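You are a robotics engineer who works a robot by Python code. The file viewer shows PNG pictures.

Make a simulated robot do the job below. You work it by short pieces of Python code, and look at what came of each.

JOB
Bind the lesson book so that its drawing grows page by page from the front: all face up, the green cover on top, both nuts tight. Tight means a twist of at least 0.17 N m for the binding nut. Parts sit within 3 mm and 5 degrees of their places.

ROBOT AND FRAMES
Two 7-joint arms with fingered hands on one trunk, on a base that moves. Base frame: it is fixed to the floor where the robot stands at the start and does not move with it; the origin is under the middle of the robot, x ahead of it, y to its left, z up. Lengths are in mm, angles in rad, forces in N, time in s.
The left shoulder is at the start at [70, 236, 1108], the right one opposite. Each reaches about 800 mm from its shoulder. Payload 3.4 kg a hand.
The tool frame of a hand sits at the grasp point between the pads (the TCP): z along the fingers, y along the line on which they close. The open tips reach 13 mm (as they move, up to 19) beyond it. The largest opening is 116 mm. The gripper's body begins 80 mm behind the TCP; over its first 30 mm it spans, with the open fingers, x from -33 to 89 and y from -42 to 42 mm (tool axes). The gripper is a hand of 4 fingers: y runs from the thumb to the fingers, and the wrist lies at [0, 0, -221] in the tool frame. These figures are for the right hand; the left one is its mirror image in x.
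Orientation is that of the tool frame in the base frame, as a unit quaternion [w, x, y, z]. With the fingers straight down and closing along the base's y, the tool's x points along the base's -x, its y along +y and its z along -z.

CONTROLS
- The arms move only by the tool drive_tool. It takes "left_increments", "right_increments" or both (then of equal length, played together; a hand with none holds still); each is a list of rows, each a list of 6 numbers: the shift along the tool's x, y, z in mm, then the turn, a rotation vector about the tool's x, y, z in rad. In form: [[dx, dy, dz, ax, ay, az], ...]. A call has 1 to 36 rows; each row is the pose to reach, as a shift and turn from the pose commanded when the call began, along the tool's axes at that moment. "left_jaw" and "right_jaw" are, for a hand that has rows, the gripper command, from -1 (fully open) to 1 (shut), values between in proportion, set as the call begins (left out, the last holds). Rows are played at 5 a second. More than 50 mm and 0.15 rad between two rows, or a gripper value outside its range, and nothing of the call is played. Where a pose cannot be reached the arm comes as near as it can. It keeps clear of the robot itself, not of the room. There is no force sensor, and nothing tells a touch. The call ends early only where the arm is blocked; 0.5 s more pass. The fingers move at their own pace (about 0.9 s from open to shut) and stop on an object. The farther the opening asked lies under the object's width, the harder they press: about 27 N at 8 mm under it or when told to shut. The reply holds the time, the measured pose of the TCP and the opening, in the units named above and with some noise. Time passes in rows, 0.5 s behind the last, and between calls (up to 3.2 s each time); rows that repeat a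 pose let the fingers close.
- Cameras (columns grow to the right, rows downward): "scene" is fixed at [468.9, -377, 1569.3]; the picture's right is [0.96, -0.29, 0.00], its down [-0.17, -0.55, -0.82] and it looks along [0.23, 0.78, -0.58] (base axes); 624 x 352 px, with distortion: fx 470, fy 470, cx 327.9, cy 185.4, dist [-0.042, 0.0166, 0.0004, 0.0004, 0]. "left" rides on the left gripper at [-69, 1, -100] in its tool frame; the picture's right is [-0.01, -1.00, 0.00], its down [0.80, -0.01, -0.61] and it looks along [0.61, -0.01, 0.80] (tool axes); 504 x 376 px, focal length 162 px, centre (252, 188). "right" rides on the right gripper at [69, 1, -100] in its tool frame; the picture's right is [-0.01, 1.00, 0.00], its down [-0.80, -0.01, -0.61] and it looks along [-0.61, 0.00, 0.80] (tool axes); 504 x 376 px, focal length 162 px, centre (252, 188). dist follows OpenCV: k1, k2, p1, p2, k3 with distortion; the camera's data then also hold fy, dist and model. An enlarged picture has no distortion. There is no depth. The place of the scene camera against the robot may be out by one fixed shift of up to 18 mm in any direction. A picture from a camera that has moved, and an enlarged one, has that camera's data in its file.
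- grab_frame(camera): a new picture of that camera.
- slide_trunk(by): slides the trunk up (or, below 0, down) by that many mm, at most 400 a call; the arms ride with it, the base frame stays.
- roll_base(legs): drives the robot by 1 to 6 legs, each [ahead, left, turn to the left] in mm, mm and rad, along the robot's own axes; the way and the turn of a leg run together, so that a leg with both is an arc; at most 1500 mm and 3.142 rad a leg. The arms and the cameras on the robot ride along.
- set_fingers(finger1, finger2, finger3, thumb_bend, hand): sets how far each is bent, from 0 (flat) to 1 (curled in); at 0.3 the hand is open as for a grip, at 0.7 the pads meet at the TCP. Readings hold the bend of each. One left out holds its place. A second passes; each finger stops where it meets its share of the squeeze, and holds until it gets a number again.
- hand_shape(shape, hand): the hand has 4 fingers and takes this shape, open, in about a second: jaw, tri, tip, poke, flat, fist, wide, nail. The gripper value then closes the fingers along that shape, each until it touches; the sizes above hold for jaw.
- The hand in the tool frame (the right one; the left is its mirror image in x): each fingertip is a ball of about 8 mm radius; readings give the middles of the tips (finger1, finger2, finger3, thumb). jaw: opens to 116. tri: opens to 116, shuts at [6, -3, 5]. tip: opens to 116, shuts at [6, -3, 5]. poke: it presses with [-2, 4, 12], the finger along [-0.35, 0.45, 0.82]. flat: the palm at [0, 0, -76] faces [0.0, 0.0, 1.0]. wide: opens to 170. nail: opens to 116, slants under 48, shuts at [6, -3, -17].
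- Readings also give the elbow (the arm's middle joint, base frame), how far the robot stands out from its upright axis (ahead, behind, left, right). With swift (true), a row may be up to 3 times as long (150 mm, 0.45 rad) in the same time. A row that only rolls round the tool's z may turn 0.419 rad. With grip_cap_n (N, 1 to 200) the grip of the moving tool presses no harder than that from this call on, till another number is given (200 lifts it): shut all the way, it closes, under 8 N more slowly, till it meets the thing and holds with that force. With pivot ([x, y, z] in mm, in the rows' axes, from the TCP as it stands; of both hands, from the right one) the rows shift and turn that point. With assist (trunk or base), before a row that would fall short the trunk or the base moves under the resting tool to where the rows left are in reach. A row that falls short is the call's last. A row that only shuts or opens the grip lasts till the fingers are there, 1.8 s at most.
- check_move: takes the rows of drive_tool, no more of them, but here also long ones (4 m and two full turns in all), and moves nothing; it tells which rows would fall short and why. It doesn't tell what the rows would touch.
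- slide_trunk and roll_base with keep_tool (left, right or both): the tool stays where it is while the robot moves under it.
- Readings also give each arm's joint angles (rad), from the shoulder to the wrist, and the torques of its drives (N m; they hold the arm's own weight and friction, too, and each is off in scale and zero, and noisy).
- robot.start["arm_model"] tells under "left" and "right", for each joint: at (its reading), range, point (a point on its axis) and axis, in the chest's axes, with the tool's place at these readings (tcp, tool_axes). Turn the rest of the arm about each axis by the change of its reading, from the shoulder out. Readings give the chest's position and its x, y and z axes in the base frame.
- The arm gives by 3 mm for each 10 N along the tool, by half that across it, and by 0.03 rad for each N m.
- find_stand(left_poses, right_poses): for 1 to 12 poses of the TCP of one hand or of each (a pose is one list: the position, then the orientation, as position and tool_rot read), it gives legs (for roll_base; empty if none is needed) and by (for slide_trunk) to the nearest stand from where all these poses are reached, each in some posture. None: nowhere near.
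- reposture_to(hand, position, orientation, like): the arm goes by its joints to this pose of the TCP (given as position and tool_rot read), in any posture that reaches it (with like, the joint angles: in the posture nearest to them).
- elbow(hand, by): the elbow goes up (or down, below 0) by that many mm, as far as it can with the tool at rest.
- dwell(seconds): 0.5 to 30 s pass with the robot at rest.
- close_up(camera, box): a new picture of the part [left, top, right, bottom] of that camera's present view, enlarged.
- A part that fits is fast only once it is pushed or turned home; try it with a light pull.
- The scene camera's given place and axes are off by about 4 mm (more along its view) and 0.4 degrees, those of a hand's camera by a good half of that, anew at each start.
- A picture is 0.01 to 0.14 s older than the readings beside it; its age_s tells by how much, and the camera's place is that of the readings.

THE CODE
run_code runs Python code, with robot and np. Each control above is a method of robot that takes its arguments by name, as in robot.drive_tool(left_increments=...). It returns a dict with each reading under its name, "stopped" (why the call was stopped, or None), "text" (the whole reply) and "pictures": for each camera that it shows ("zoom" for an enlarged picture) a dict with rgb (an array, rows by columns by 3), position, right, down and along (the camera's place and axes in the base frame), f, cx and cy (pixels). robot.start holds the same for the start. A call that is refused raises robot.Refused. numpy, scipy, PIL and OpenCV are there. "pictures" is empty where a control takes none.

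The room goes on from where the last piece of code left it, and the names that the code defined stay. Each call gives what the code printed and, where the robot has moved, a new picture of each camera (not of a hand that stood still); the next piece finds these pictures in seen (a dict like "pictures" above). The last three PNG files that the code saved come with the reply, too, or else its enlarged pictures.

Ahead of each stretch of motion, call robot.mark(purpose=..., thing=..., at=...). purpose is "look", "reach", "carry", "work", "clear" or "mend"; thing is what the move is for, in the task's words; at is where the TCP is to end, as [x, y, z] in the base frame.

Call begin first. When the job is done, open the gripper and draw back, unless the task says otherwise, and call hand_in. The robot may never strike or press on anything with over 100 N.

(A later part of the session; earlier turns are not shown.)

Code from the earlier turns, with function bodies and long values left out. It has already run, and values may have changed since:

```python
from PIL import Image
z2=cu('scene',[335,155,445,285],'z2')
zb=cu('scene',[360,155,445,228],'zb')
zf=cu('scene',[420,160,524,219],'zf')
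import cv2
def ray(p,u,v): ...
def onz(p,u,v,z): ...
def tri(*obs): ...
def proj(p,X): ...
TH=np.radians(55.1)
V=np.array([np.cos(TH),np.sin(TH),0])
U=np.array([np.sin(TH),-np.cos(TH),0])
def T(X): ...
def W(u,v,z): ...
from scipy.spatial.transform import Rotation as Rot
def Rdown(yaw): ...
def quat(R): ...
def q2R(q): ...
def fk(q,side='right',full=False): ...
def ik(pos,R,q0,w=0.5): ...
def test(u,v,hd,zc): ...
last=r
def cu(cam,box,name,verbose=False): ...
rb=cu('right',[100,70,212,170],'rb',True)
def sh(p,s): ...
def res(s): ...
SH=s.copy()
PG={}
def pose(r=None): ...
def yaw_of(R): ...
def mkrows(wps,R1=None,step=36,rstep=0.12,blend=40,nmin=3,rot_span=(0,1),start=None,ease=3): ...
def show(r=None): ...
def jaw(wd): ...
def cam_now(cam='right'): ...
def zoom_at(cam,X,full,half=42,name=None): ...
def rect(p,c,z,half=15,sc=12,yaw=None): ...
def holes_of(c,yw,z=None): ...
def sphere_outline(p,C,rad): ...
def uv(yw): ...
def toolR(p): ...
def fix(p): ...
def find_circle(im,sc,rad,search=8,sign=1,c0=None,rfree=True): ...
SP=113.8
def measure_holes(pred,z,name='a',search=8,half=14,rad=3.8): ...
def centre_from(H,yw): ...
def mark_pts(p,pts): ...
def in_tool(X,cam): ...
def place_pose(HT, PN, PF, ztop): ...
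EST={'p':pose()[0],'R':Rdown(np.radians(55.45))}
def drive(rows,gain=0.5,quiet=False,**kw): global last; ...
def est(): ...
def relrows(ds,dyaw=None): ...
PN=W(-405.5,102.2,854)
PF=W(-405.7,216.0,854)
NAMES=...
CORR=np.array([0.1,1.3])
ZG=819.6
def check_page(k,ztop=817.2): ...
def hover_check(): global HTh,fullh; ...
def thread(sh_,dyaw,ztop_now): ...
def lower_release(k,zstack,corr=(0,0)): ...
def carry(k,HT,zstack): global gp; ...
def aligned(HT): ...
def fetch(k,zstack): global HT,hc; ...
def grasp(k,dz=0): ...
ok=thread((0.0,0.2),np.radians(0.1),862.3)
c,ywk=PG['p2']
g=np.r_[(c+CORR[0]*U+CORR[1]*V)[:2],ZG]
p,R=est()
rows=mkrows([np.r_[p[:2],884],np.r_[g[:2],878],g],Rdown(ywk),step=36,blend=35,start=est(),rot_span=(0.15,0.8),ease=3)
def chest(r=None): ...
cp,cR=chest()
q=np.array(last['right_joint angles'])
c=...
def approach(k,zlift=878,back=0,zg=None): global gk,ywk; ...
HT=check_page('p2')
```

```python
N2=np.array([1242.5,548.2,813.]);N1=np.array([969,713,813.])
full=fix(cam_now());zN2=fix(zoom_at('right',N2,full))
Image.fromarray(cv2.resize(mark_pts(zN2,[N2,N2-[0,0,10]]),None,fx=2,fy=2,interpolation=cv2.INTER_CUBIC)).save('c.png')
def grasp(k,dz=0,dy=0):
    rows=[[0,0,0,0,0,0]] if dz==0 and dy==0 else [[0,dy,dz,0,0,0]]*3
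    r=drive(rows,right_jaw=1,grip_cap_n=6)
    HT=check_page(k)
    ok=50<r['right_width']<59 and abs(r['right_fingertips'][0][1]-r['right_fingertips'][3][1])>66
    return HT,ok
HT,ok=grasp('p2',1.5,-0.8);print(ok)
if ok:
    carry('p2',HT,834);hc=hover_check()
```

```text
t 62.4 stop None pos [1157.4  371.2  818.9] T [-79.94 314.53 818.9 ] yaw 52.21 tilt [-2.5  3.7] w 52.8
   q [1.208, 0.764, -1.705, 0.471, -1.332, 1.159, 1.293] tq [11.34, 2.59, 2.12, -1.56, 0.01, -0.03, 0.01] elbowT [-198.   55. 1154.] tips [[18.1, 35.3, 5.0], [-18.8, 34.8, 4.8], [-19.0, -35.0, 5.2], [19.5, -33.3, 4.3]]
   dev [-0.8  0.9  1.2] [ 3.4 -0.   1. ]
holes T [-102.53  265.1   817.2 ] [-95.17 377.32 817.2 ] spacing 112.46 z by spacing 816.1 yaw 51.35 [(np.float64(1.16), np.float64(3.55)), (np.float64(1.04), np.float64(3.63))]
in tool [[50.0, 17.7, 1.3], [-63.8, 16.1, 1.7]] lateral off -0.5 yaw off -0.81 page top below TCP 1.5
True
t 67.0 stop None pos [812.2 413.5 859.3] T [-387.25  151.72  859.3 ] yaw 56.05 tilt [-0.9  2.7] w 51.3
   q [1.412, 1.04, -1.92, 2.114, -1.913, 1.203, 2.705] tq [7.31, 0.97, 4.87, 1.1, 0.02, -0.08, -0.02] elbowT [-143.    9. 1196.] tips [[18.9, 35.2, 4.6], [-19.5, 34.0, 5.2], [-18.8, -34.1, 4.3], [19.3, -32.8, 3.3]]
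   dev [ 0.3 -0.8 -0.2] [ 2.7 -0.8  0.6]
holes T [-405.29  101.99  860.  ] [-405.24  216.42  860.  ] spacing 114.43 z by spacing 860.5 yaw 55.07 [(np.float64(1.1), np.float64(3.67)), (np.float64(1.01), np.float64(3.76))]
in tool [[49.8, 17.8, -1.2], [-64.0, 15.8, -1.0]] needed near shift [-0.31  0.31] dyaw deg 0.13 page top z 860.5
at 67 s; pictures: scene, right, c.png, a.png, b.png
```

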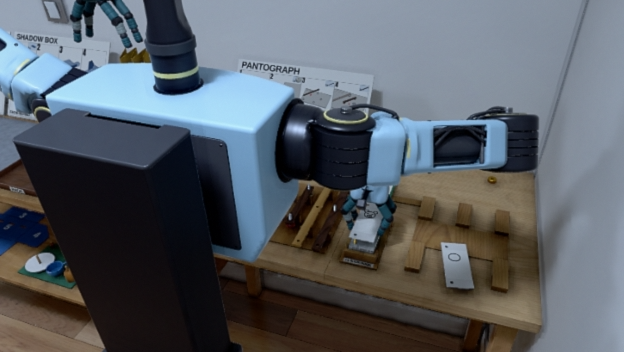

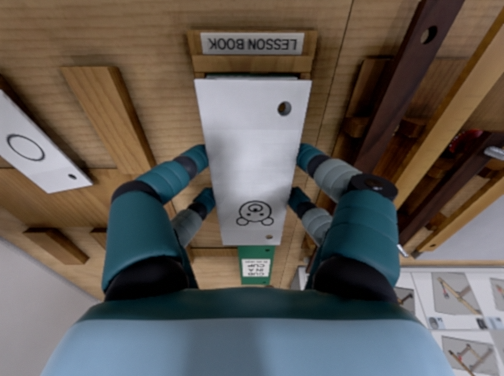

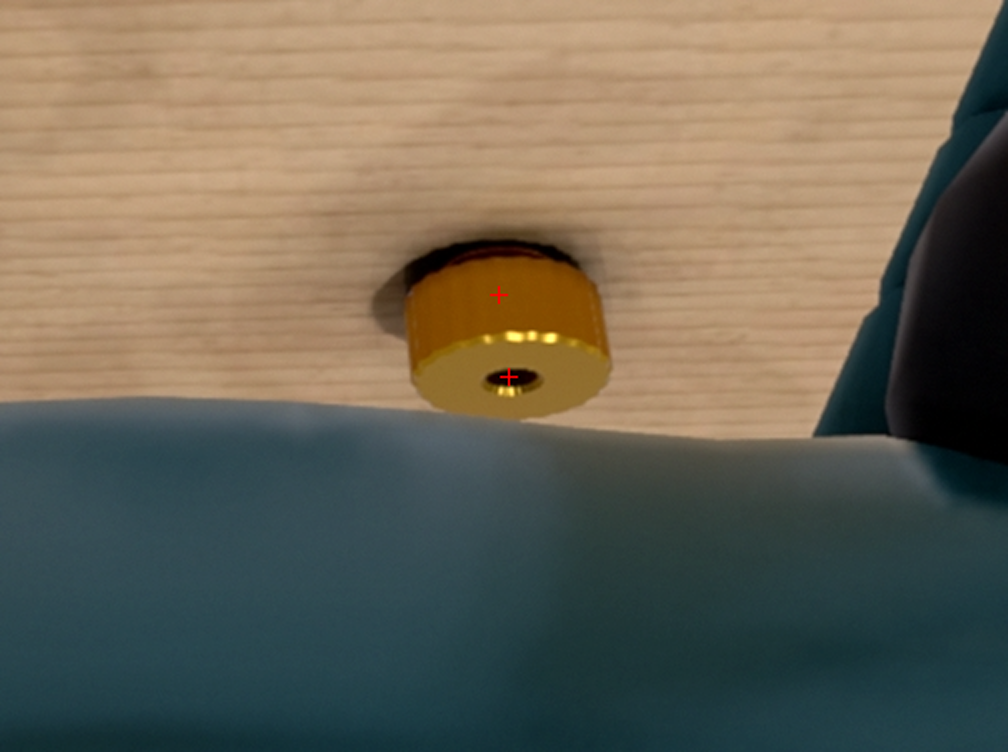

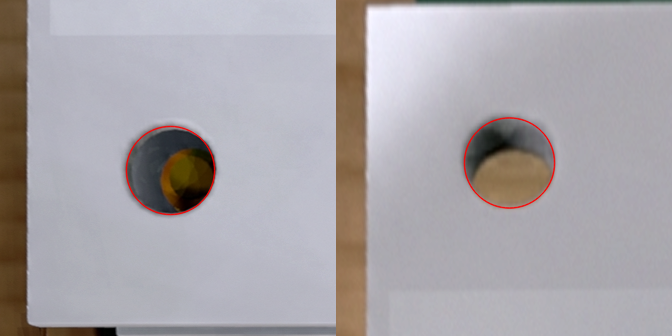

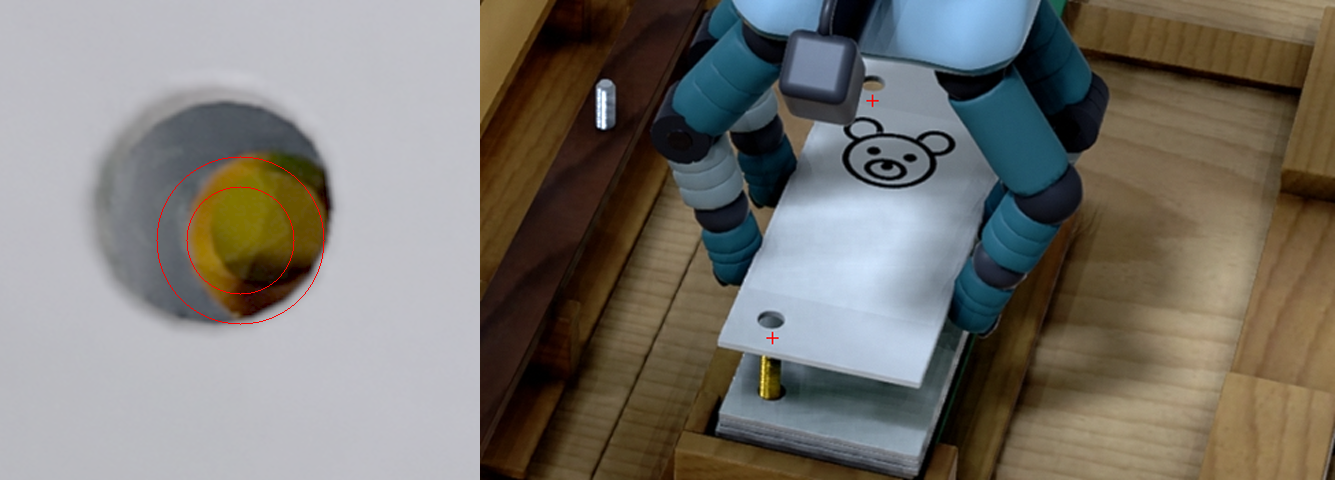

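```python
ok=thread((0.2,0.1),np.radians(0.1),860.5);print(ok)
if ok: lower_release('p2',833.3)
else: cu('scene',[320,195,424,254],'b')
```

```text
t 68.3 stop None pos [811.7 413.6 849.7] T [-387.72  151.52  849.7 ] yaw 56.05 tilt [0. 0.] w 51.4
   q [1.391, 1.028, -1.927, 2.091, -1.93, 1.182, 2.704] tq [7.68, 0.33, 4.97, 0.66, -0.08, -0.01, 0.03] elbowT [-142.   14. 1194.] tips [[18.9, 35.2, 4.6], [-19.5, 34.0, 5.2], [-18.8, -34.1, 4.3], [19.3, -32.8, 3.3]]
   dev [-0.5 -0.7  0.3] [-0.7  0.2 -1.3]
holes T [-404.04  101.62  850.5 ] [-404.16  217.42  850.5 ] spacing 115.80 z by spacing 852.2 yaw 55.16 [(np.float64(1.14), np.float64(3.88)), (np.float64(1.02), np.float64(4.05))]
change in hand [[-0.1, 0.0, -0.3], [-0.1, 0.2, -0.5]]
True
t 69.0 stop None pos [812.4 415.  843. ] T [-387.95  153.07  843.  ] yaw 56.05 tilt [-0.9  2.7] w 51.4
   q [1.377, 1.021, -1.93, 2.079, -1.943, 1.171, 2.705] tq [7.6, 0.25, 4.72, 1.29, -0.05, -0.02, 0.09] elbowT [-145.   13. 1194.] tips [[18.9, 35.2, 4.6], [-19.5, 34.0, 5.2], [-18.8, -34.1, 4.3], [19.3, -32.8, 3.3]]
   dev [-0.5  1.2  0.2] [ 2.2 -0.7 -0.9]
t 69.9 stop None pos [812.3 415.  842.7] T [-388.03  153.01  842.7 ] yaw 56.05 tilt [-0.9  2.7] w 70.3
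   q [1.377, 1.021, -1.932, 2.079, -1.943, 1.171, 2.707] tq [8.02, 0.76, 4.44, 1.14, 0.07, 0.04, 0.03] elbowT [-145.   13. 1194.] tips [[19.1, 42.6, 5.6], [-18.6, 42.6, 5.1], [-19.2, -42.5, 5.1], [18.3, -42.4, 5.4]]
   dev [-0.3  0.5 -0.2] [ 1.6 -0.5 -0.7]
at 70 s; pictures: scene, right, a.png, b.png, c.png
```

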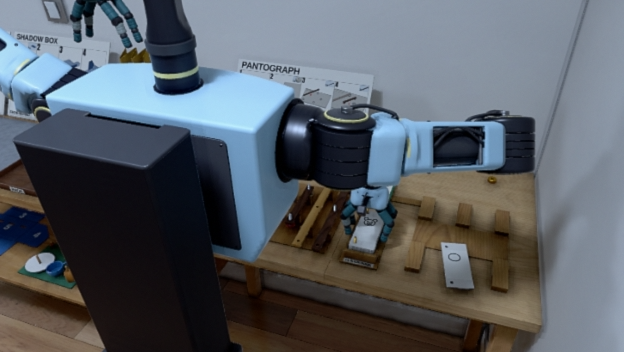

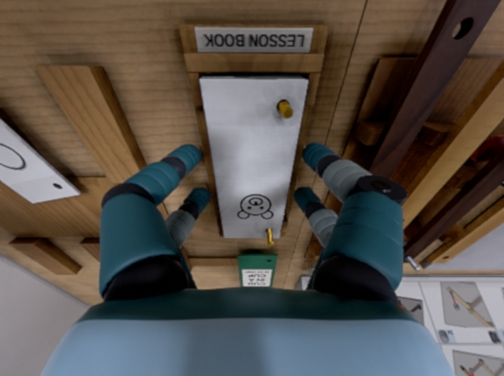

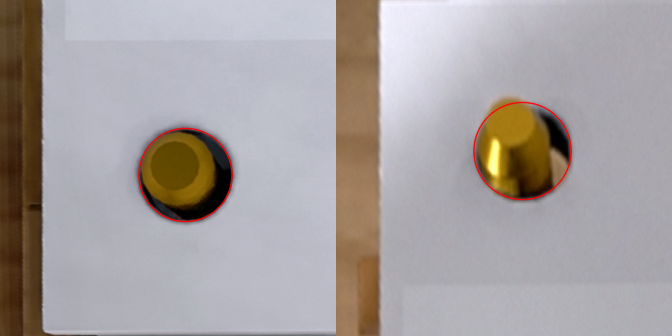

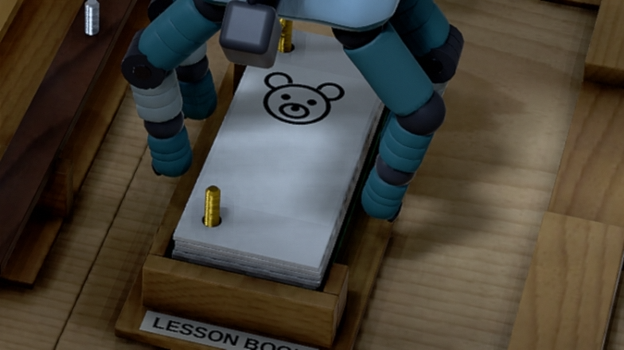

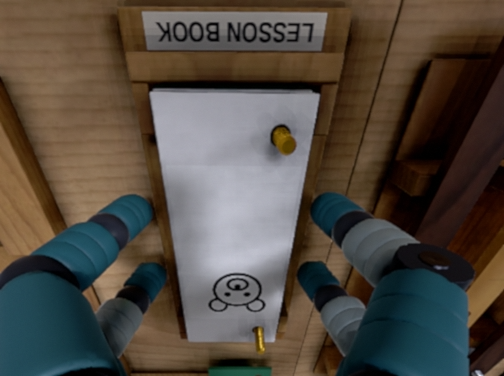

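```python
def fetch(k,zstack,**kw):
    global HT,hc
    approach(k,**kw);HT=check_page(k)
    d=HT[1]-HT[0];lat=HT[:,1].mean()-17.4;h=HT[:,2].mean()
    if abs(lat)>2.5 or abs(np.degrees(np.arctan2(d[1],-d[0])))>1.5 or not 0<h<4: print('NOT ALIGNED');return False
    HT,ok=grasp(k,dz=(h-1.9 if h>2.6 else 0),dy=(0.6*lat if abs(lat)>1.2 else 0))
    if not ok: print('GRIP ODD');return False
    carry(k,HT,zstack);hc=hover_check();return True
fetch('p1',836.5,zg=819.0)
```

```text
t 72.6 stop None pos [972.6 267.2 818.9] T [-172.    123.51  818.9 ] yaw 67.16 tilt [ 0.4 -4.5] w 70.4
   q [1.311, 1.525, -1.95, 1.887, -1.812, 0.976, 1.799] tq [4.33, 1.9, 4.96, 1.06, -0.04, -0.06, 0.1] elbowT [ -93. -112. 1215.] tips [[19.1, 42.6, 5.6], [-18.6, 42.6, 5.1], [-19.2, -42.5, 5.1], [18.3, -42.4, 5.4]]
   dev [ 2.  -1.1 -0.1] [-3.9  2.2  1.1]
holes T [-177.48   64.95  817.2 ] [-201.58  176.17  817.2 ] spacing 113.80 z by spacing 817.2 yaw 67.33 [(np.float64(1.15), np.float64(3.55)), (np.float64(1.09), np.float64(3.59))]
in tool [[55.3, 16.9, 2.6], [-58.5, 17.5, 2.0]] lateral off -0.2 yaw off 0.31 page top below TCP 2.3
t 74.2 stop None pos [972.6 267.3 819. ] T [-172.05  123.59  819.  ] yaw 67.16 tilt [ 0.4 -4.5] w 52.9
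   q [1.311, 1.525, -1.95, 1.888, -1.812, 0.976, 1.799] tq [4.78, 2.2, 4.89, 0.53, 0.01, 0.01, 0.03] elbowT [ -93. -112. 1215.] tips [[18.2, 35.4, 5.2], [-19.5, 35.6, 5.7], [-19.1, -34.0, 5.2], [18.6, -33.8, 4.3]]
   dev [ 1.  -0.5  0. ] [-2.9  1.7  0.8]
holes T [-177.77   65.03  817.2 ] [-202.83  180.5   817.2 ] spacing 118.16 z by spacing 820.9 yaw 67.35 [(np.float64(1.15), np.float64(3.55)), (np.float64(1.07), np.float64(3.8))]
in tool [[55.9, 16.5, -1.0], [-57.9, 17.2, -1.7]] lateral off -0.5 yaw off 0.31 page top below TCP -1.3
t 77.1 stop None pos [814.3 419.1 855.8] T [-388.74  157.52  855.8 ] yaw 55.28 tilt [-0.9 -1.8] w 52.7
   q [1.407, 1.012, -1.923, 2.075, -1.906, 1.19, 2.716] tq [7.8, 0.94, 5.02, 1.2, -0.11, -0.12, 0.06] elbowT [-147.   17. 1199.] tips [[18.2, 35.4, 5.2], [-19.5, 35.6, 5.7], [-18.5, -33.1, 5.9], [18.6, -33.8, 4.3]]
   dev [-1.  -0.5 -0.9] [-0.9  1.8  6.8]
holes T [-406.38  100.37  860.  ] [-406.95  212.67  860.  ] spacing 112.30 z by spacing 858.8 yaw 55.39 [(np.float64(1.1), np.float64(3.55)), (np.float64(0.99), np.float64(3.76))]
in tool [[55.9, 16.8, -2.3], [-57.9, 17.6, -2.5]] needed near shift [1.09 1.66] dyaw deg -0.19 page top z 858.8
at 77 s; pictures: scene, right, a.png, b.png
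```

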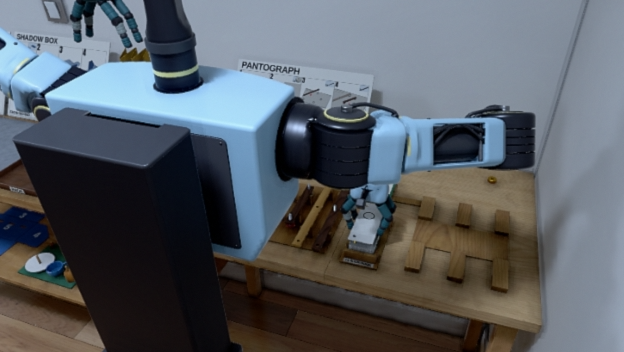

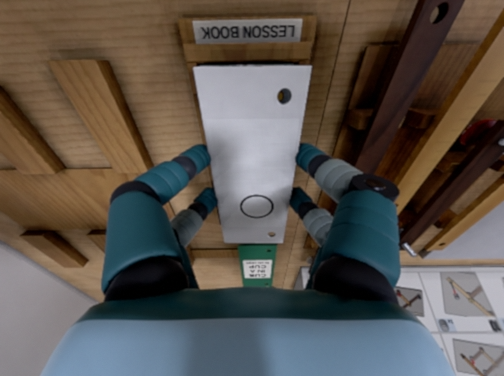

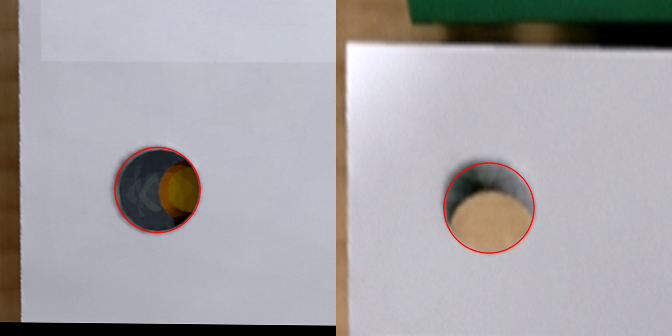

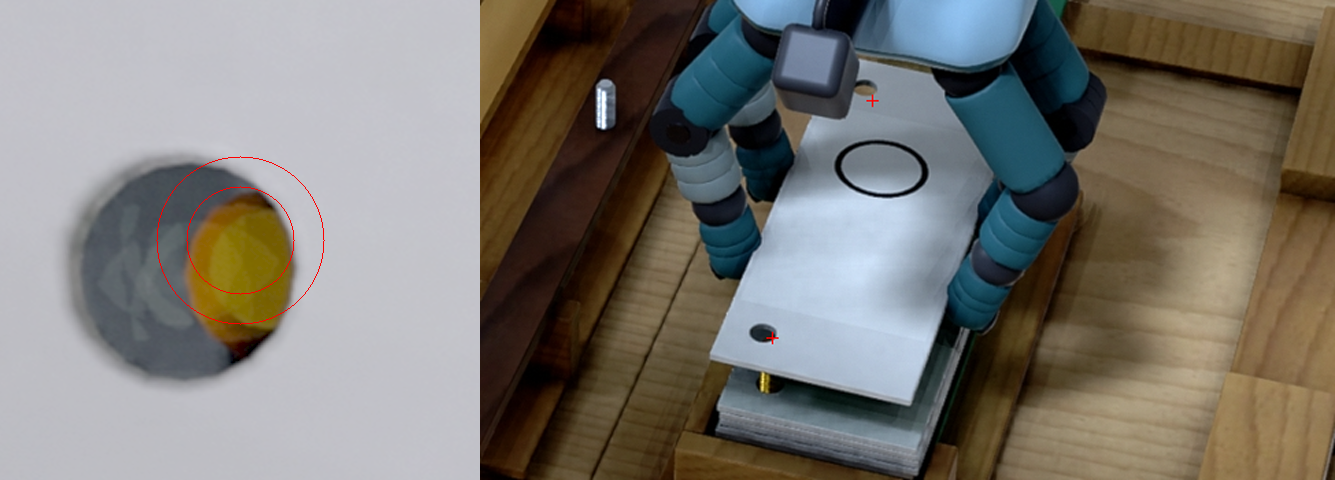

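```python
def thread(sh_,dyaw,ztop_now,zto=850.5):
    du,dv=sh_;D=ztop_now-zto
    r=drive(relrows([(du,dv,0),(du,dv,-0.12*D),(du,dv,-0.4*D),(du,dv,-0.75*D),(du,dv,-D)],dyaw=[dyaw]*5))
    H,ywh,full=measure_holes([PN,PF],zto,search=3,name='a')
    o=full['position'];HS=o+(H-o)*SP/np.linalg.norm(H[1]-H[0]);HT2=np.array([in_tool(h,full) for h in HS])
    print('change in hand',(HT2-HTh).round(1).tolist())
    return np.abs(HT2-HTh).max()<2.2
ok=thread((1.6,0.5),np.radians(-0.12),858.5,zto=848.5);print(ok)
if ok:
    robot.mark(purpose='clear',thing=NAMES['p1'],at=[float(x) for x in EST['p']])
    r=drive([[0,0,0,0,0,0]],right_jaw=jaw(70))
    s1=cu('scene',[320,205,424,264],'b');cu('right',[130,20,400,260],'c')
else: cu('scene',[320,195,424,254],'b')
```

```text
t 78.4 stop None pos [815.7 418.6 846.4] T [-387.3   157.91  846.4 ] yaw 55.28 tilt [0. 0.] w 52.7
   q [1.388, 1.011, -1.93, 2.058, -1.922, 1.171, 2.709] tq [8.02, 0.16, 5.05, 1.16, -0.08, -0.08, -0.02] elbowT [-147.   18. 1195.] tips [[18.2, 35.4, 5.2], [-19.5, 35.6, 5.7], [-18.5, -33.1, 5.9], [18.6, -33.8, 4.3]]
   dev [-0.7 -0.4  0.2] [ 0.2 -0.4  7.2]
holes T [-404.67  101.91  848.5 ] [-403.57  218.67  848.5 ] spacing 116.76 z by spacing 851.0 yaw 54.56 [(np.float64(1.12), np.float64(3.97)), (np.float64(0.68), np.float64(3.55))]
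change in hand [[-0.2, 0.2, 0.0], [-0.2, -1.3, 0.2]]
True
t 79.4 stop None pos [815.6 418.7 846.5] T [-387.44  157.93  846.5 ] yaw 55.28 tilt [0. 0.] w 70.4
   q [1.388, 1.011, -1.93, 2.058, -1.922, 1.171, 2.709] tq [8.42, 0.96, 5.01, 1.31, 0.05, -0.02, 0.03] elbowT [-147.   18. 1195.] tips [[18.6, 43.4, 5.2], [-19.3, 42.8, 4.9], [-18.5, -42.1, 5.0], [18.6, -42.8, 3.4]]
   dev [-0.5 -0.2  0.2] [ 0.2 -0.3  5.4]
at 79 s; pictures: scene, right, a.png, b.png, c.png
```

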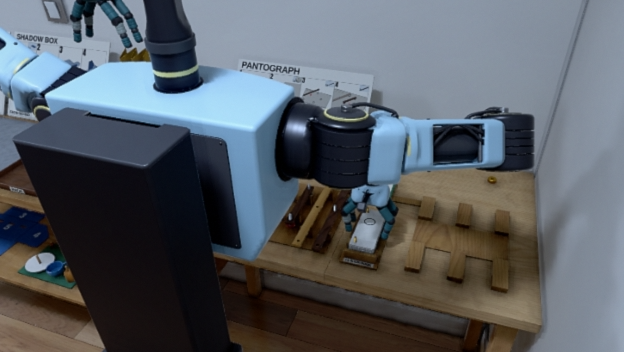

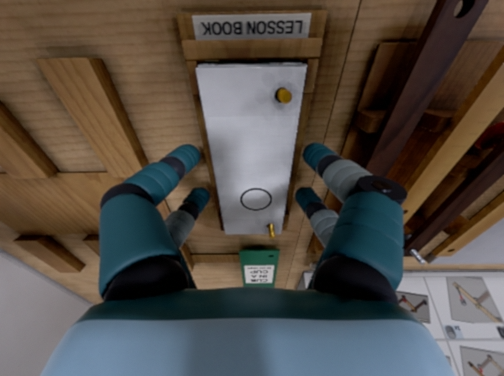

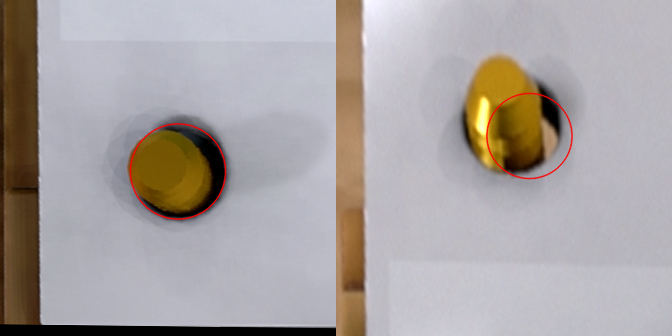

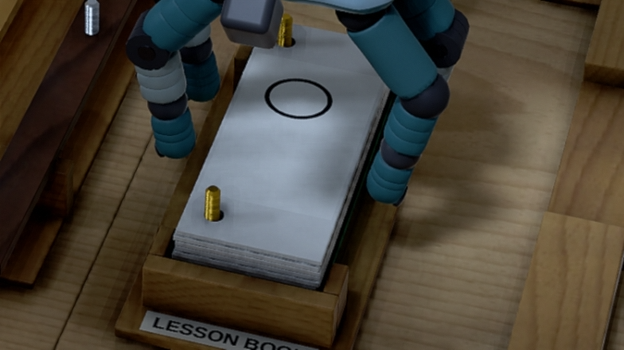

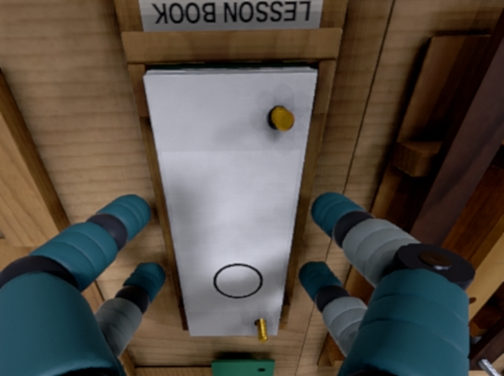

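```python
approach('cover',zg=819.0);HT=check_page('cover');print(aligned(HT))
full=fix(cam_now());zN1=fix(zoom_at('right',N1,full))
Image.fromarray(cv2.resize(mark_pts(zN1,[N1,N1-[0,0,10]]),None,fx=2,fy=2,interpolation=cv2.INTER_CUBIC)).save('c.png')
```

```text
t 82.1 stop None pos [929.7 596.5 819.5] T [-395.59  369.04  819.5 ] yaw 55.54 tilt [ 4.5 -0.1] w 70.5
   q [1.3, 0.38, -1.768, 0.846, -1.573, 1.183, 2.054] tq [14.02, 0.54, 3.71, 0.04, -0.05, -0.05, 0.12] elbowT [-288.  107. 1156.] tips [[18.6, 43.4, 5.2], [-19.3, 42.8, 4.9], [-18.5, -42.1, 5.0], [18.6, -42.8, 3.4]]
   dev [1.4 1.3 0.5] [-2.6 -3.6 -6.7]
holes T [-413.83  309.82  817.2 ] [-415.18  423.73  817.2 ] spacing 113.91 z by spacing 817.3 yaw 55.78 [(np.float64(1.11), np.float64(3.72)), (np.float64(1.07), np.float64(3.76))]
in tool [[58.2, 17.1, 2.3], [-55.6, 17.4, 2.1]] lateral off -0.1 yaw off 0.17 page top below TCP 2.2
True
at 82 s; pictures: scene, right, a.png, c.png
```

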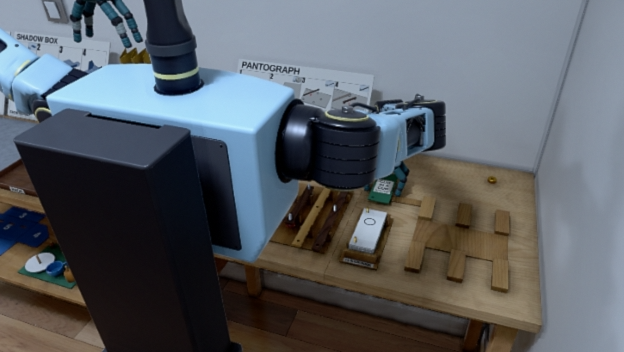

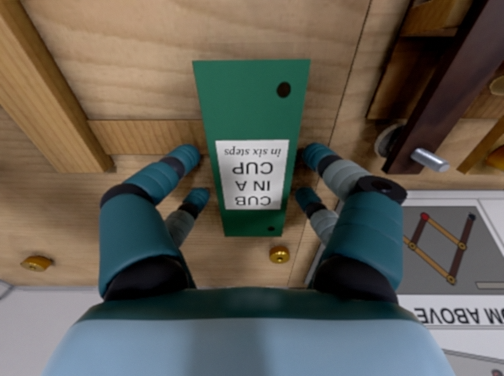

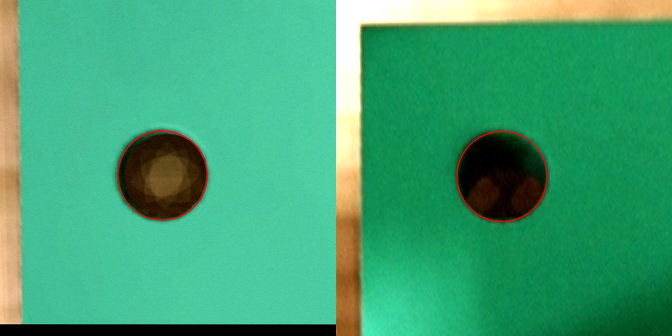

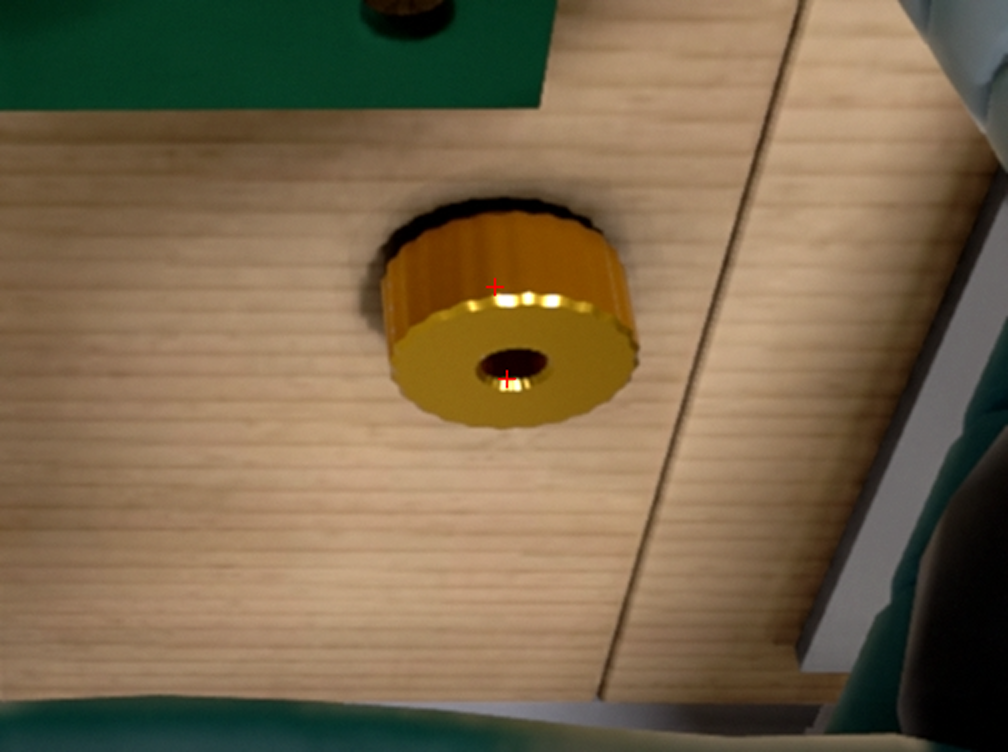

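```python
fullCov=full;zN2b=fix(zoom_at('right',N2,full))
zsign=fix(cu('right',[270,160,504,335],'c'))
HT,ok=grasp('cover');print(ok)
def carry(k,HT,zstack,zh=858.0):
    global gp
    HT=HT.copy();HT[:,2]=-0.3+0*HT[:,2]
    g,Rg=place_pose(HT,PN,PF,zh);g=g+1.2*U+0.6*V;gp=g
    p,R=est()
    robot.mark(purpose='carry',thing=NAMES[k],at=[float(g[0]),float(g[1]),float(zstack+9)])
    rows=mkrows([np.r_[p[:2],884],np.r_[g[:2],884],g],Rg,step=32,blend=36,start=est(),rot_span=(0.15,0.85))
    return drive(rows)
if ok:
    carry('cover',HT,839,zh=859);hc=hover_check()
```

```text
t 83.6 stop None pos [929.8 596.3 819.4] T [-395.39  368.93  819.4 ] yaw 55.54 tilt [5.4 1.7] w 53.3
   q [1.3, 0.38, -1.768, 0.848, -1.573, 1.182, 2.056] tq [14.36, 0.37, 3.85, -0.61, 0.04, 0.01, 0.05] elbowT [-288.  107. 1156.] tips [[19.3, 35.6, 4.5], [-18.7, 34.9, 4.6], [-18.4, -35.1, 4.6], [18.8, -33.5, 4.5]]
   dev [0.9 0.6 0.1] [-1.  -4.5 -5. ]
holes T [-414.66  310.24  817.2 ] [-413.68  425.1   817.2 ] spacing 114.87 z by spacing 818.1 yaw 54.61 [(np.float64(1.1), np.float64(3.76)), (np.float64(1.06), np.float64(3.8))]
in tool [[57.8, 17.9, 1.3], [-56.0, 15.9, 1.2]] lateral off -0.5 yaw off -1.00 page top below TCP 1.3
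True
t 86.5 stop None pos [816.5 421.4 859.5] T [-388.25  160.66  859.5 ] yaw 56.05 tilt [ 1.8 -0.9] w 53.0
   q [1.428, 1.016, -1.929, 2.073, -1.887, 1.196, 2.686] tq [7.82, 0.69, 4.85, 1.21, 0.04, -0.02, 0.04] elbowT [-144.   17. 1202.] tips [[19.3, 35.6, 4.5], [-18.7, 35.1, 5.0], [-18.8, -35.4, 5.0], [18.8, -33.5, 4.5]]
   dev [-0.8 -0.2  0.8] [-1.8 -0.9 -2.5]
holes T [-405.75  103.12  860.  ] [-405.82  215.79  860.  ] spacing 112.68 z by spacing 859.0 yaw 55.14 [(np.float64(1.09), np.float64(3.76)), (np.float64(0.65), np.float64(3.55))]
in tool [[57.6, 18.1, 1.7], [-56.2, 16.0, 1.3]] needed near shift [ 0.43 -1.02] dyaw deg 0.06 page top z 859.0
at 86 s; pictures: scene, right, c.png, a.png, b.png
```

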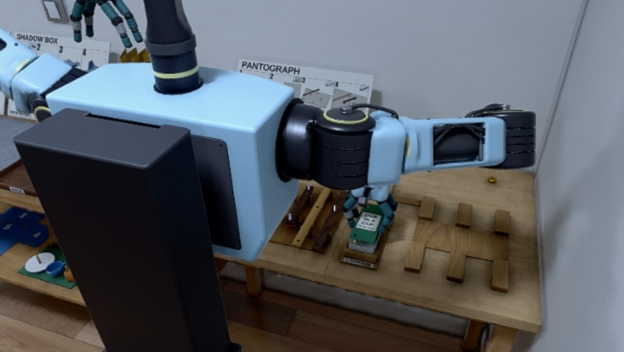

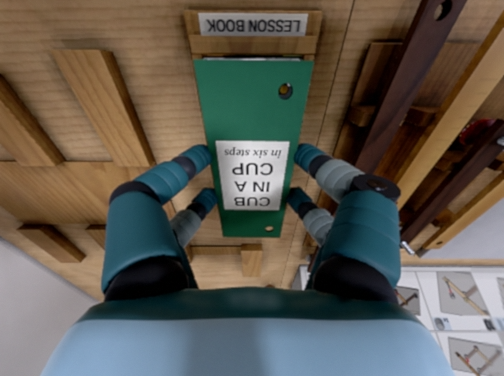

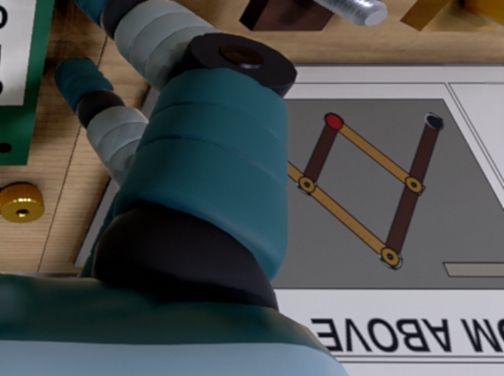

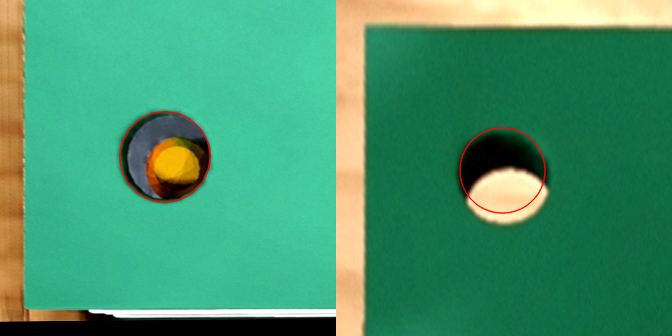

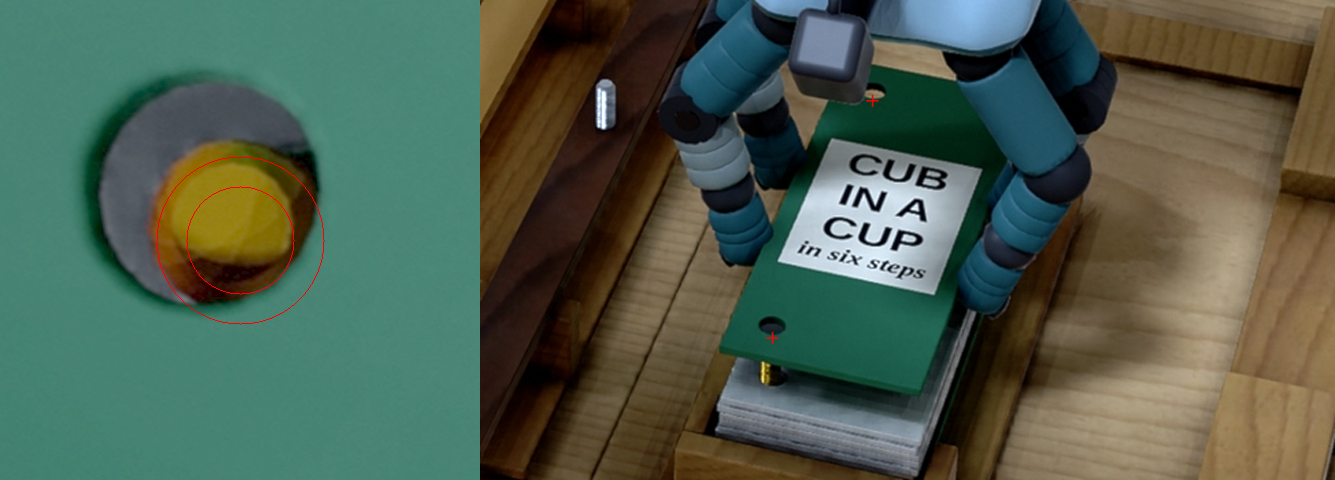

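```python
r=drive(relrows([(0,-0.5,-0.5),(0,-0.6,-2.5),(0,-0.6,-5.5),(0,-0.6,-8.5),(0,-0.6,-10.5)]))
full=fix(cam_now())
ims=[rect(fix(zoom_at('right',np.r_[h[:2],848],full)),h,848,half=14)[0] for h in (PN,PF)]
Image.fromarray(np.clip(np.hstack(ims)*1.6,0,255).astype(np.uint8)).save('a.png')
s1=cu('scene',[320,200,424,259],'b')
```

```text
t 87.8 stop None pos [817.4 420.7 847.6] T [-387.11  160.6   847.6 ] yaw 56.05 tilt [ 3.6 -1.8] w 53.0
   q [1.403, 1.002, -1.936, 2.053, -1.904, 1.176, 2.688] tq [7.93, 0.65, 4.45, 1.0, -0.04, -0.06, -0.01] elbowT [-150.   20. 1195.] tips [[19.3, 35.6, 4.5], [-18.7, 35.1, 5.0], [-18.8, -35.4, 5.0], [18.8, -33.5, 4.5]]
   dev [ 0.8  0.4 -1. ] [-3.1 -1.6 -1.9]
at 88 s; pictures: scene, right, a.png, b.png
```

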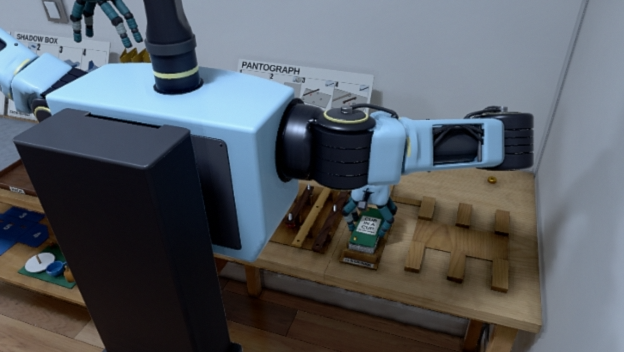

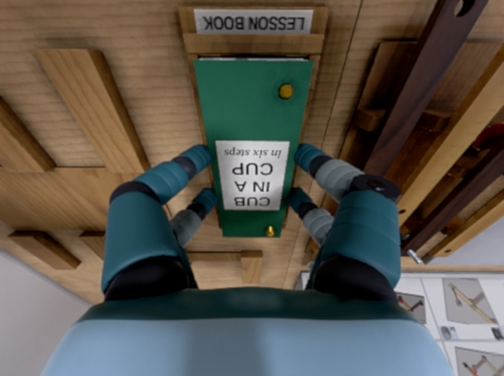

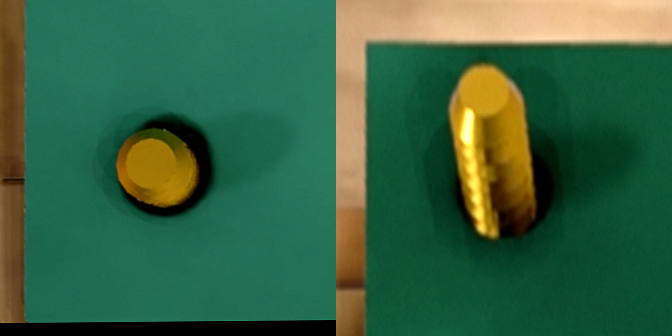

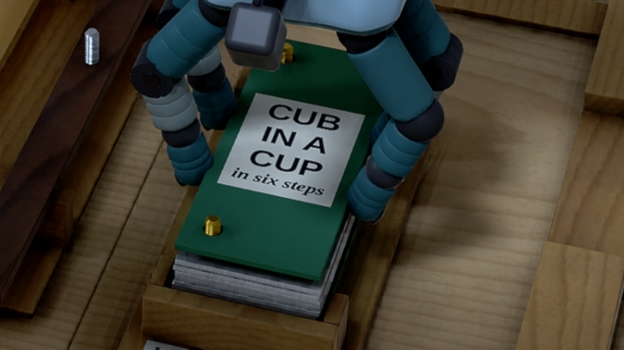

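```python
robot.mark(purpose='clear',thing=NAMES['cover'],at=[float(x) for x in EST['p']])
r=drive([[0,0,0,0,0,0]],right_jaw=jaw(70))
s1=sh(cu('scene',[320,205,424,264],None),SH)
Image.fromarray(cv2.resize(mark_pts(s1,[PN,PN-[0,0,12]]),None,fx=2,fy=2,interpolation=cv2.INTER_CUBIC)).save('b.png')
full=fix(cam_now())
zz=[fix(zoom_at('right',np.r_[h[:2],846],full)) for h in (PN,PF)]
Image.fromarray(np.hstack([mark_pts(z,[h,h-[0,0,12]]) for z,h in zip(zz,(PN,PF))])).save('a.png')
# sign corners
S0=sh(robot.start['pictures']['scene'],SH)
zsg=sh(cu('scene',[320,60,440,200],'c'),SH)
print('sign bottom right',T(onz(S0,358,181,802)),T(onz(fullCov,318,204,802)))
print('foot back',T(onz(zN1,800/2,672/2,802)))
print('n1',T(tri((zN1,513/2,368/2),(sh(zb,SH),211,41))[0]),tri((zN1,513/2,368/2),(sh(zb,SH),211,41)))
print('n2',T(tri((zN2,513/2,380/2),(sh(zf,SH),431,109))[0]),tri((zN2,513/2,380/2),(sh(zf,SH),431,109)))
for z in (811,813,815):
    print(z,T(onz(zN1,513/2,368/2,z)),np.linalg.norm(onz(zN1,390/2,366/2,z)-onz(zN1,638/2,358/2,z)),T(onz(sh(zb,SH),211,41,z)),T(onz(zN2,513/2,380/2,z)),np.linalg.norm(onz(zN2,412/2,382/2,z)-onz(zN2,611/2,368/2,z)),T(onz(sh(zf,SH),431,109,z)))
```

```text
t 89.0 stop None pos [817.4 420.7 847.2] T [-387.11  160.6   847.2 ] yaw 56.05 tilt [ 1.8 -0.9] w 68.7
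   q [1.403, 1.002, -1.936, 2.053, -1.906, 1.175, 2.688] tq [8.12, 0.91, 5.37, 0.9, 0.03, 0.03, 0.08] elbowT [-150.   20. 1195.] tips [[19.0, 42.8, 5.2], [-18.6, 42.8, 5.3], [-19.0, -43.1, 4.8], [19.2, -42.8, 3.7]]
   dev [ 0.4  0.2 -0.9] [-0.6 -0.3 -1.4]
sign bottom right [-476.51  391.55  802.  ] [-460.2   405.41  802.  ]
foot back [-480.8   582.15  802.  ]
n1 [-431.79  494.23  807.85] (array([971.64, 719.89, 807.85]), [0.2, 0.2])
n2 [-111.72  508.9   813.2 ] (array([1242.54,  548.79,  813.2 ]), [0.2, 0.2])
811 [-431.03  488.58  811.  ] 25.240475902435605 [-430.65  489.36  811.  ] [-112.43  514.12  811.  ] 25.251287186586293 [-111.25  512.61  811.  ]
813 [-430.39  484.99  813.  ] 24.7615306084929 [-430.07  486.27  813.  ] [-111.89  509.01  813.  ] 24.773947524925834 [-111.51  509.47  813.  ]
815 [-429.76  481.39  815.  ] 24.28258531455004 [-429.5   483.18  815.  ] [-111.36  503.91  815.  ] 24.296607863265518 [-111.78  506.32  815.  ]
at 89 s; pictures: scene, right, b.png, a.png, c.png
```

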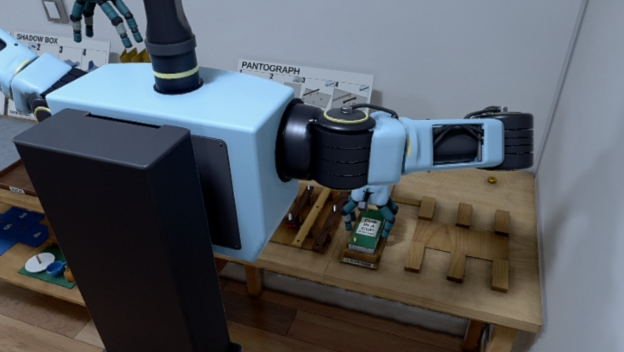

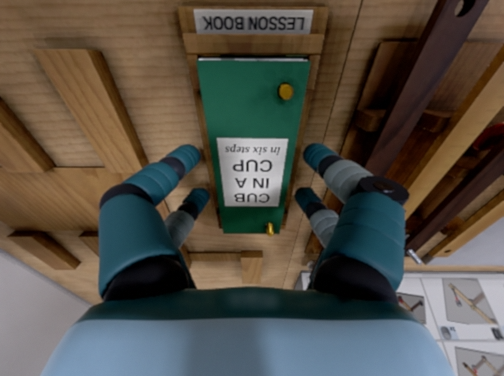

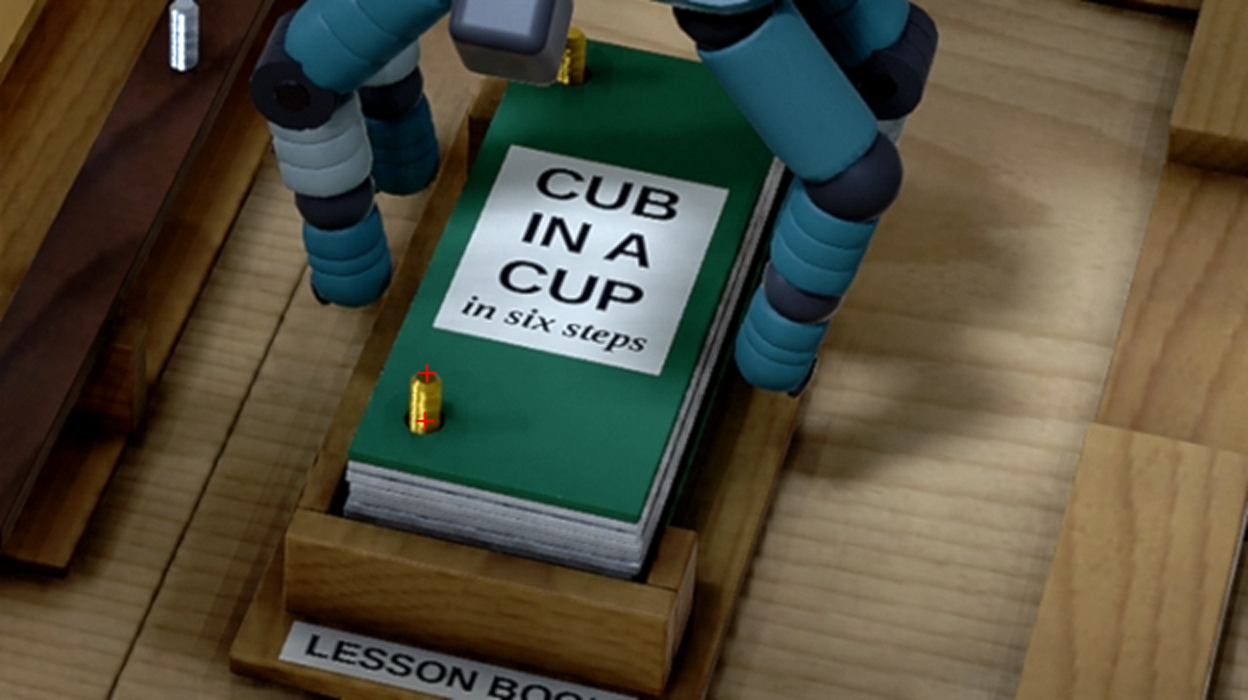

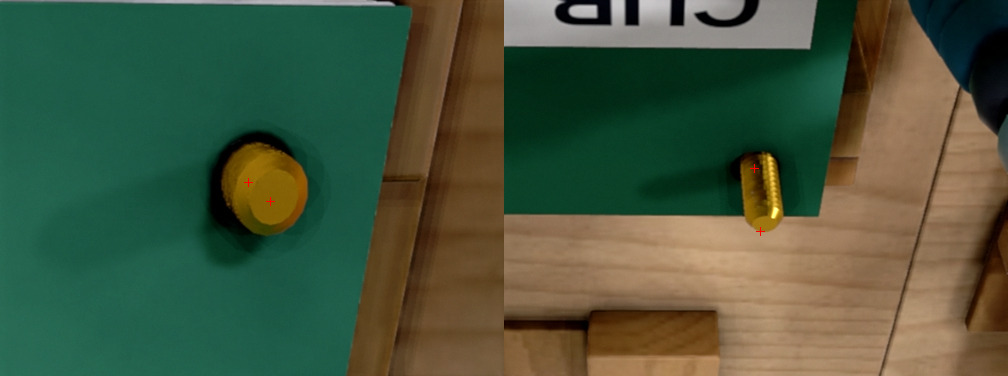

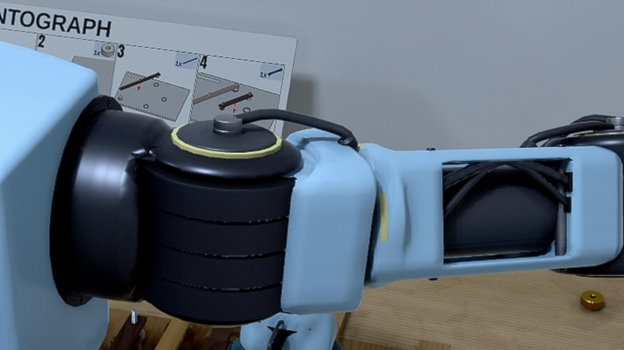

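```python
fullA=dict(rb);fullA.update(f=162.,cx=252.,cy=188.);fullA=fix(fullA)
X,e=tri((zsg,297,38),(fullA,204.5,209));print('top right',T(X),e)
X,e=tri((sh(z2,SH),226,68),(fix(rb),465,201));print('bottom right',T(X),e)
print(T(onz(fix(rb),465,201,803)),T(onz(sh(zb,SH),96,122,803)),T(onz(sh(z2,SH),226,68,803)))
cp,cR=chest();q=np.array(last['right_joint angles']);print(T(cp))
def ikw(p,R,ahead=0,dz=0,q0=None):
    c=cp+ahead*V+[0,0,dz]
    qq,e=ik(cR.T@(p-c),cR.T@R,q if q0 is None else np.array(q0))
    pts=fk(qq,full=True)[2]
    return qq,round(e,1),'elbow',T(cR@pts[3]+c).round(0),'wrist',T(cR@pts[5]+c).round(0)
for a in (110,130,150):
    print(a,'n1',ikw(W(-437,487,815),Rdown(TH+np.pi/2),a,q0=[1.3,.4,-1.8,.8,-1.6,1.2,.5]))
    print(a,'far',ikw(W(-405.7,216,865),Rdown(TH),a))
for a in (190,210,230):
    print(a,'n2',ikw(W(-112,510,815),Rdown(TH+np.pi/2),a,q0=[1.3,.4,-1.8,.8,-1.6,1.2,.5]))
for a in (0,-30,30):
    print(a,'near',ikw(W(-405.7,102,865),Rdown(TH+0.5),a))
```

```text
top right [-482.2   543.   1061.66] [2.0, 2.0]
bottom right [-477.82  388.44  805.05] [2.7, 2.7]
[-479.84  387.58  803.  ] [-478.22  392.38  803.  ] [-476.52  393.73  803.  ]
[-602.79 -215.55 1234.7 ]
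110 n1 (array([ 1.27,  0.2 , -1.75,  0.64, -1.56,  1.19,  0.46]), np.float64(0.0), 'elbow', array([-337.,  222., 1149.]), 'wrist', array([-437.,  487., 1036.]))
110 far (array([ 1.4 ,  1.05, -1.95,  2.27, -1.99,  1.24,  2.87]), np.float64(0.0), 'elbow', array([-140.,  116., 1197.]), 'wrist', array([-406.,  216., 1086.]))
130 n1 (array([ 1.29,  0.32, -1.78,  0.87, -1.59,  1.17,  0.59]), np.float64(0.0), 'elbow', array([-306.,  238., 1154.]), 'wrist', array([-437.,  487., 1036.]))
130 far (array([ 1.39,  1.09, -1.97,  2.34, -2.04,  1.24,  2.92]), np.float64(0.0), 'elbow', array([-135.,  128., 1196.]), 'wrist', array([-406.,  216., 1086.]))
150 n1 (array([ 1.3 ,  0.4 , -1.8 ,  1.04, -1.63,  1.16,  0.68]), np.float64(0.0), 'elbow', array([-284.,  253., 1159.]), 'wrist', array([-437.,  487., 1036.]))
150 far (array([ 1.33,  1.12, -1.95,  2.4 , -2.1 ,  1.27,  2.95]), np.float64(0.0), 'elbow', array([-130.,  138., 1190.]), 'wrist', array([-406.,  216., 1086.]))
190 n2 (array([ 1.21,  0.78, -1.67,  0.61, -1.42,  1.16, -0.19]), np.float64(0.0), 'elbow', array([-193.,  241., 1155.]), 'wrist', array([-112.,  510., 1036.]))
210 n2 (array([ 1.22,  0.91, -1.71,  0.83, -1.44,  1.12, -0.1 ]), np.float64(0.0), 'elbow', array([-166.,  239., 1165.]), 'wrist', array([-112.,  510., 1036.]))
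230 n2 (array([ 1.24,  1.01, -1.75,  0.99, -1.47,  1.09, -0.03]), np.float64(0.0), 'elbow', array([-148.,  240., 1174.]), 'wrist', array([-112.,  510., 1036.]))
0 near (array([ 1.45,  1.05, -2.  ,  2.28, -1.99,  1.22,  2.39]), np.float64(0.0), 'elbow', array([-140.,    7., 1203.]), 'wrist', array([-406.,  102., 1086.]))
-30 near (array([ 1.46,  1.  , -1.97,  2.18, -1.92,  1.21,  2.32]), np.float64(0.0), 'elbow', array([-148.,  -11., 1204.]), 'wrist', array([-406.,  102., 1086.]))
30 near (array([ 1.43,  1.1 , -2.03,  2.38, -2.07,  1.23,  2.46]), np.float64(0.0), 'elbow', array([-133.,   26., 1201.]), 'wrist', array([-406.,  102., 1086.]))
at 89 s; pictures: none, as the robot has not moved
```

```python
N1=W(-430.7,487.5,812);N2=W(-111.8,510.5,812)
robot.mark(purpose='clear',thing='green cover',at=[float(x) for x in EST['p']+[0,0,60]])
p,R=est()
r=drive(mkrows([p+[0,0,60]],None,step=24,start=est(),ease=2))
robot.mark(purpose='reach',thing='left binding nut',at=[float(x) for x in N1])
def roll(a,l=0,t=0,**kw):
    global last
    r=robot.roll_base(legs=[[a,l,t]],**kw);last=r;show(r);print(r['robot x, y, heading'],T(r['chest position']))
    pm,Rm=pose(r);EST['p']=pm
    e=Rot.from_matrix(Rm@EST['R'].T).as_rotvec();EST['R']=Rot.from_rotvec(e*[0.3,0.3,0.7]).as_matrix()@EST['R']
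    return r
roll(120)
r=robot.hand_shape(shape='tip',hand='right');last=r;show(r);print(r['right_bend'])
```

```text
t 90.3 stop None pos [817.1 421.2 907.3] T [-387.64  160.84  907.3 ] yaw 56.05 tilt [ 1.8 -0.9] w 68.7
   q [1.527, 1.07, -1.883, 2.157, -1.791, 1.293, 2.676] tq [8.53, 0.03, 5.26, 0.46, 0.11, 0.08, 0.01] elbowT [-140.    6. 1220.] tips [[19.0, 42.8, 5.2], [-18.6, 42.8, 5.3], [-19.0, -43.1, 4.8], [19.2, -42.8, 3.7]]
   dev [-0.3  0.3 -0.4] [-0.4 -0.2 -1.1]
t 92.0 stop None pos [885.7 519.9 906. ] T [-387.85  281.04  906.  ] yaw 56.05 tilt [-0.  -4.5] w 68.7
   q [1.525, 1.07, -1.883, 2.157, -1.791, 1.292, 2.676] tq [8.72, 0.6, 4.82, 0.84, 0.02, 0.13, 0.06] elbowT [-136.  128. 1223.] tips [[19.0, 42.8, 5.2], [-18.6, 42.8, 5.3], [-19.0, -43.1, 4.8], [19.2, -42.8, 3.7]]
[493.6, 330.8, 0.96] [-601.33  -94.07 1234.9 ]
t 93.0 stop None pos [884.9 518.5 907.4] T [-387.7   279.43  907.4 ] yaw 55.95 tilt [0. 0.] w 114.1
   q [1.525, 1.07, -1.883, 2.159, -1.791, 1.292, 2.677] tq [8.12, -0.37, 4.99, 0.39, 0.08, 0.04, 0.01] elbowT [-138.  124. 1219.] tips [[19.0, 64.9, 4.8], [-18.6, 65.4, 5.2], [-19.3, -64.7, 4.9], [18.7, -64.7, 3.2]]
[0.3, 0.31, 0.31, 0.31]
at 93 s; pictures: scene, right, left
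```

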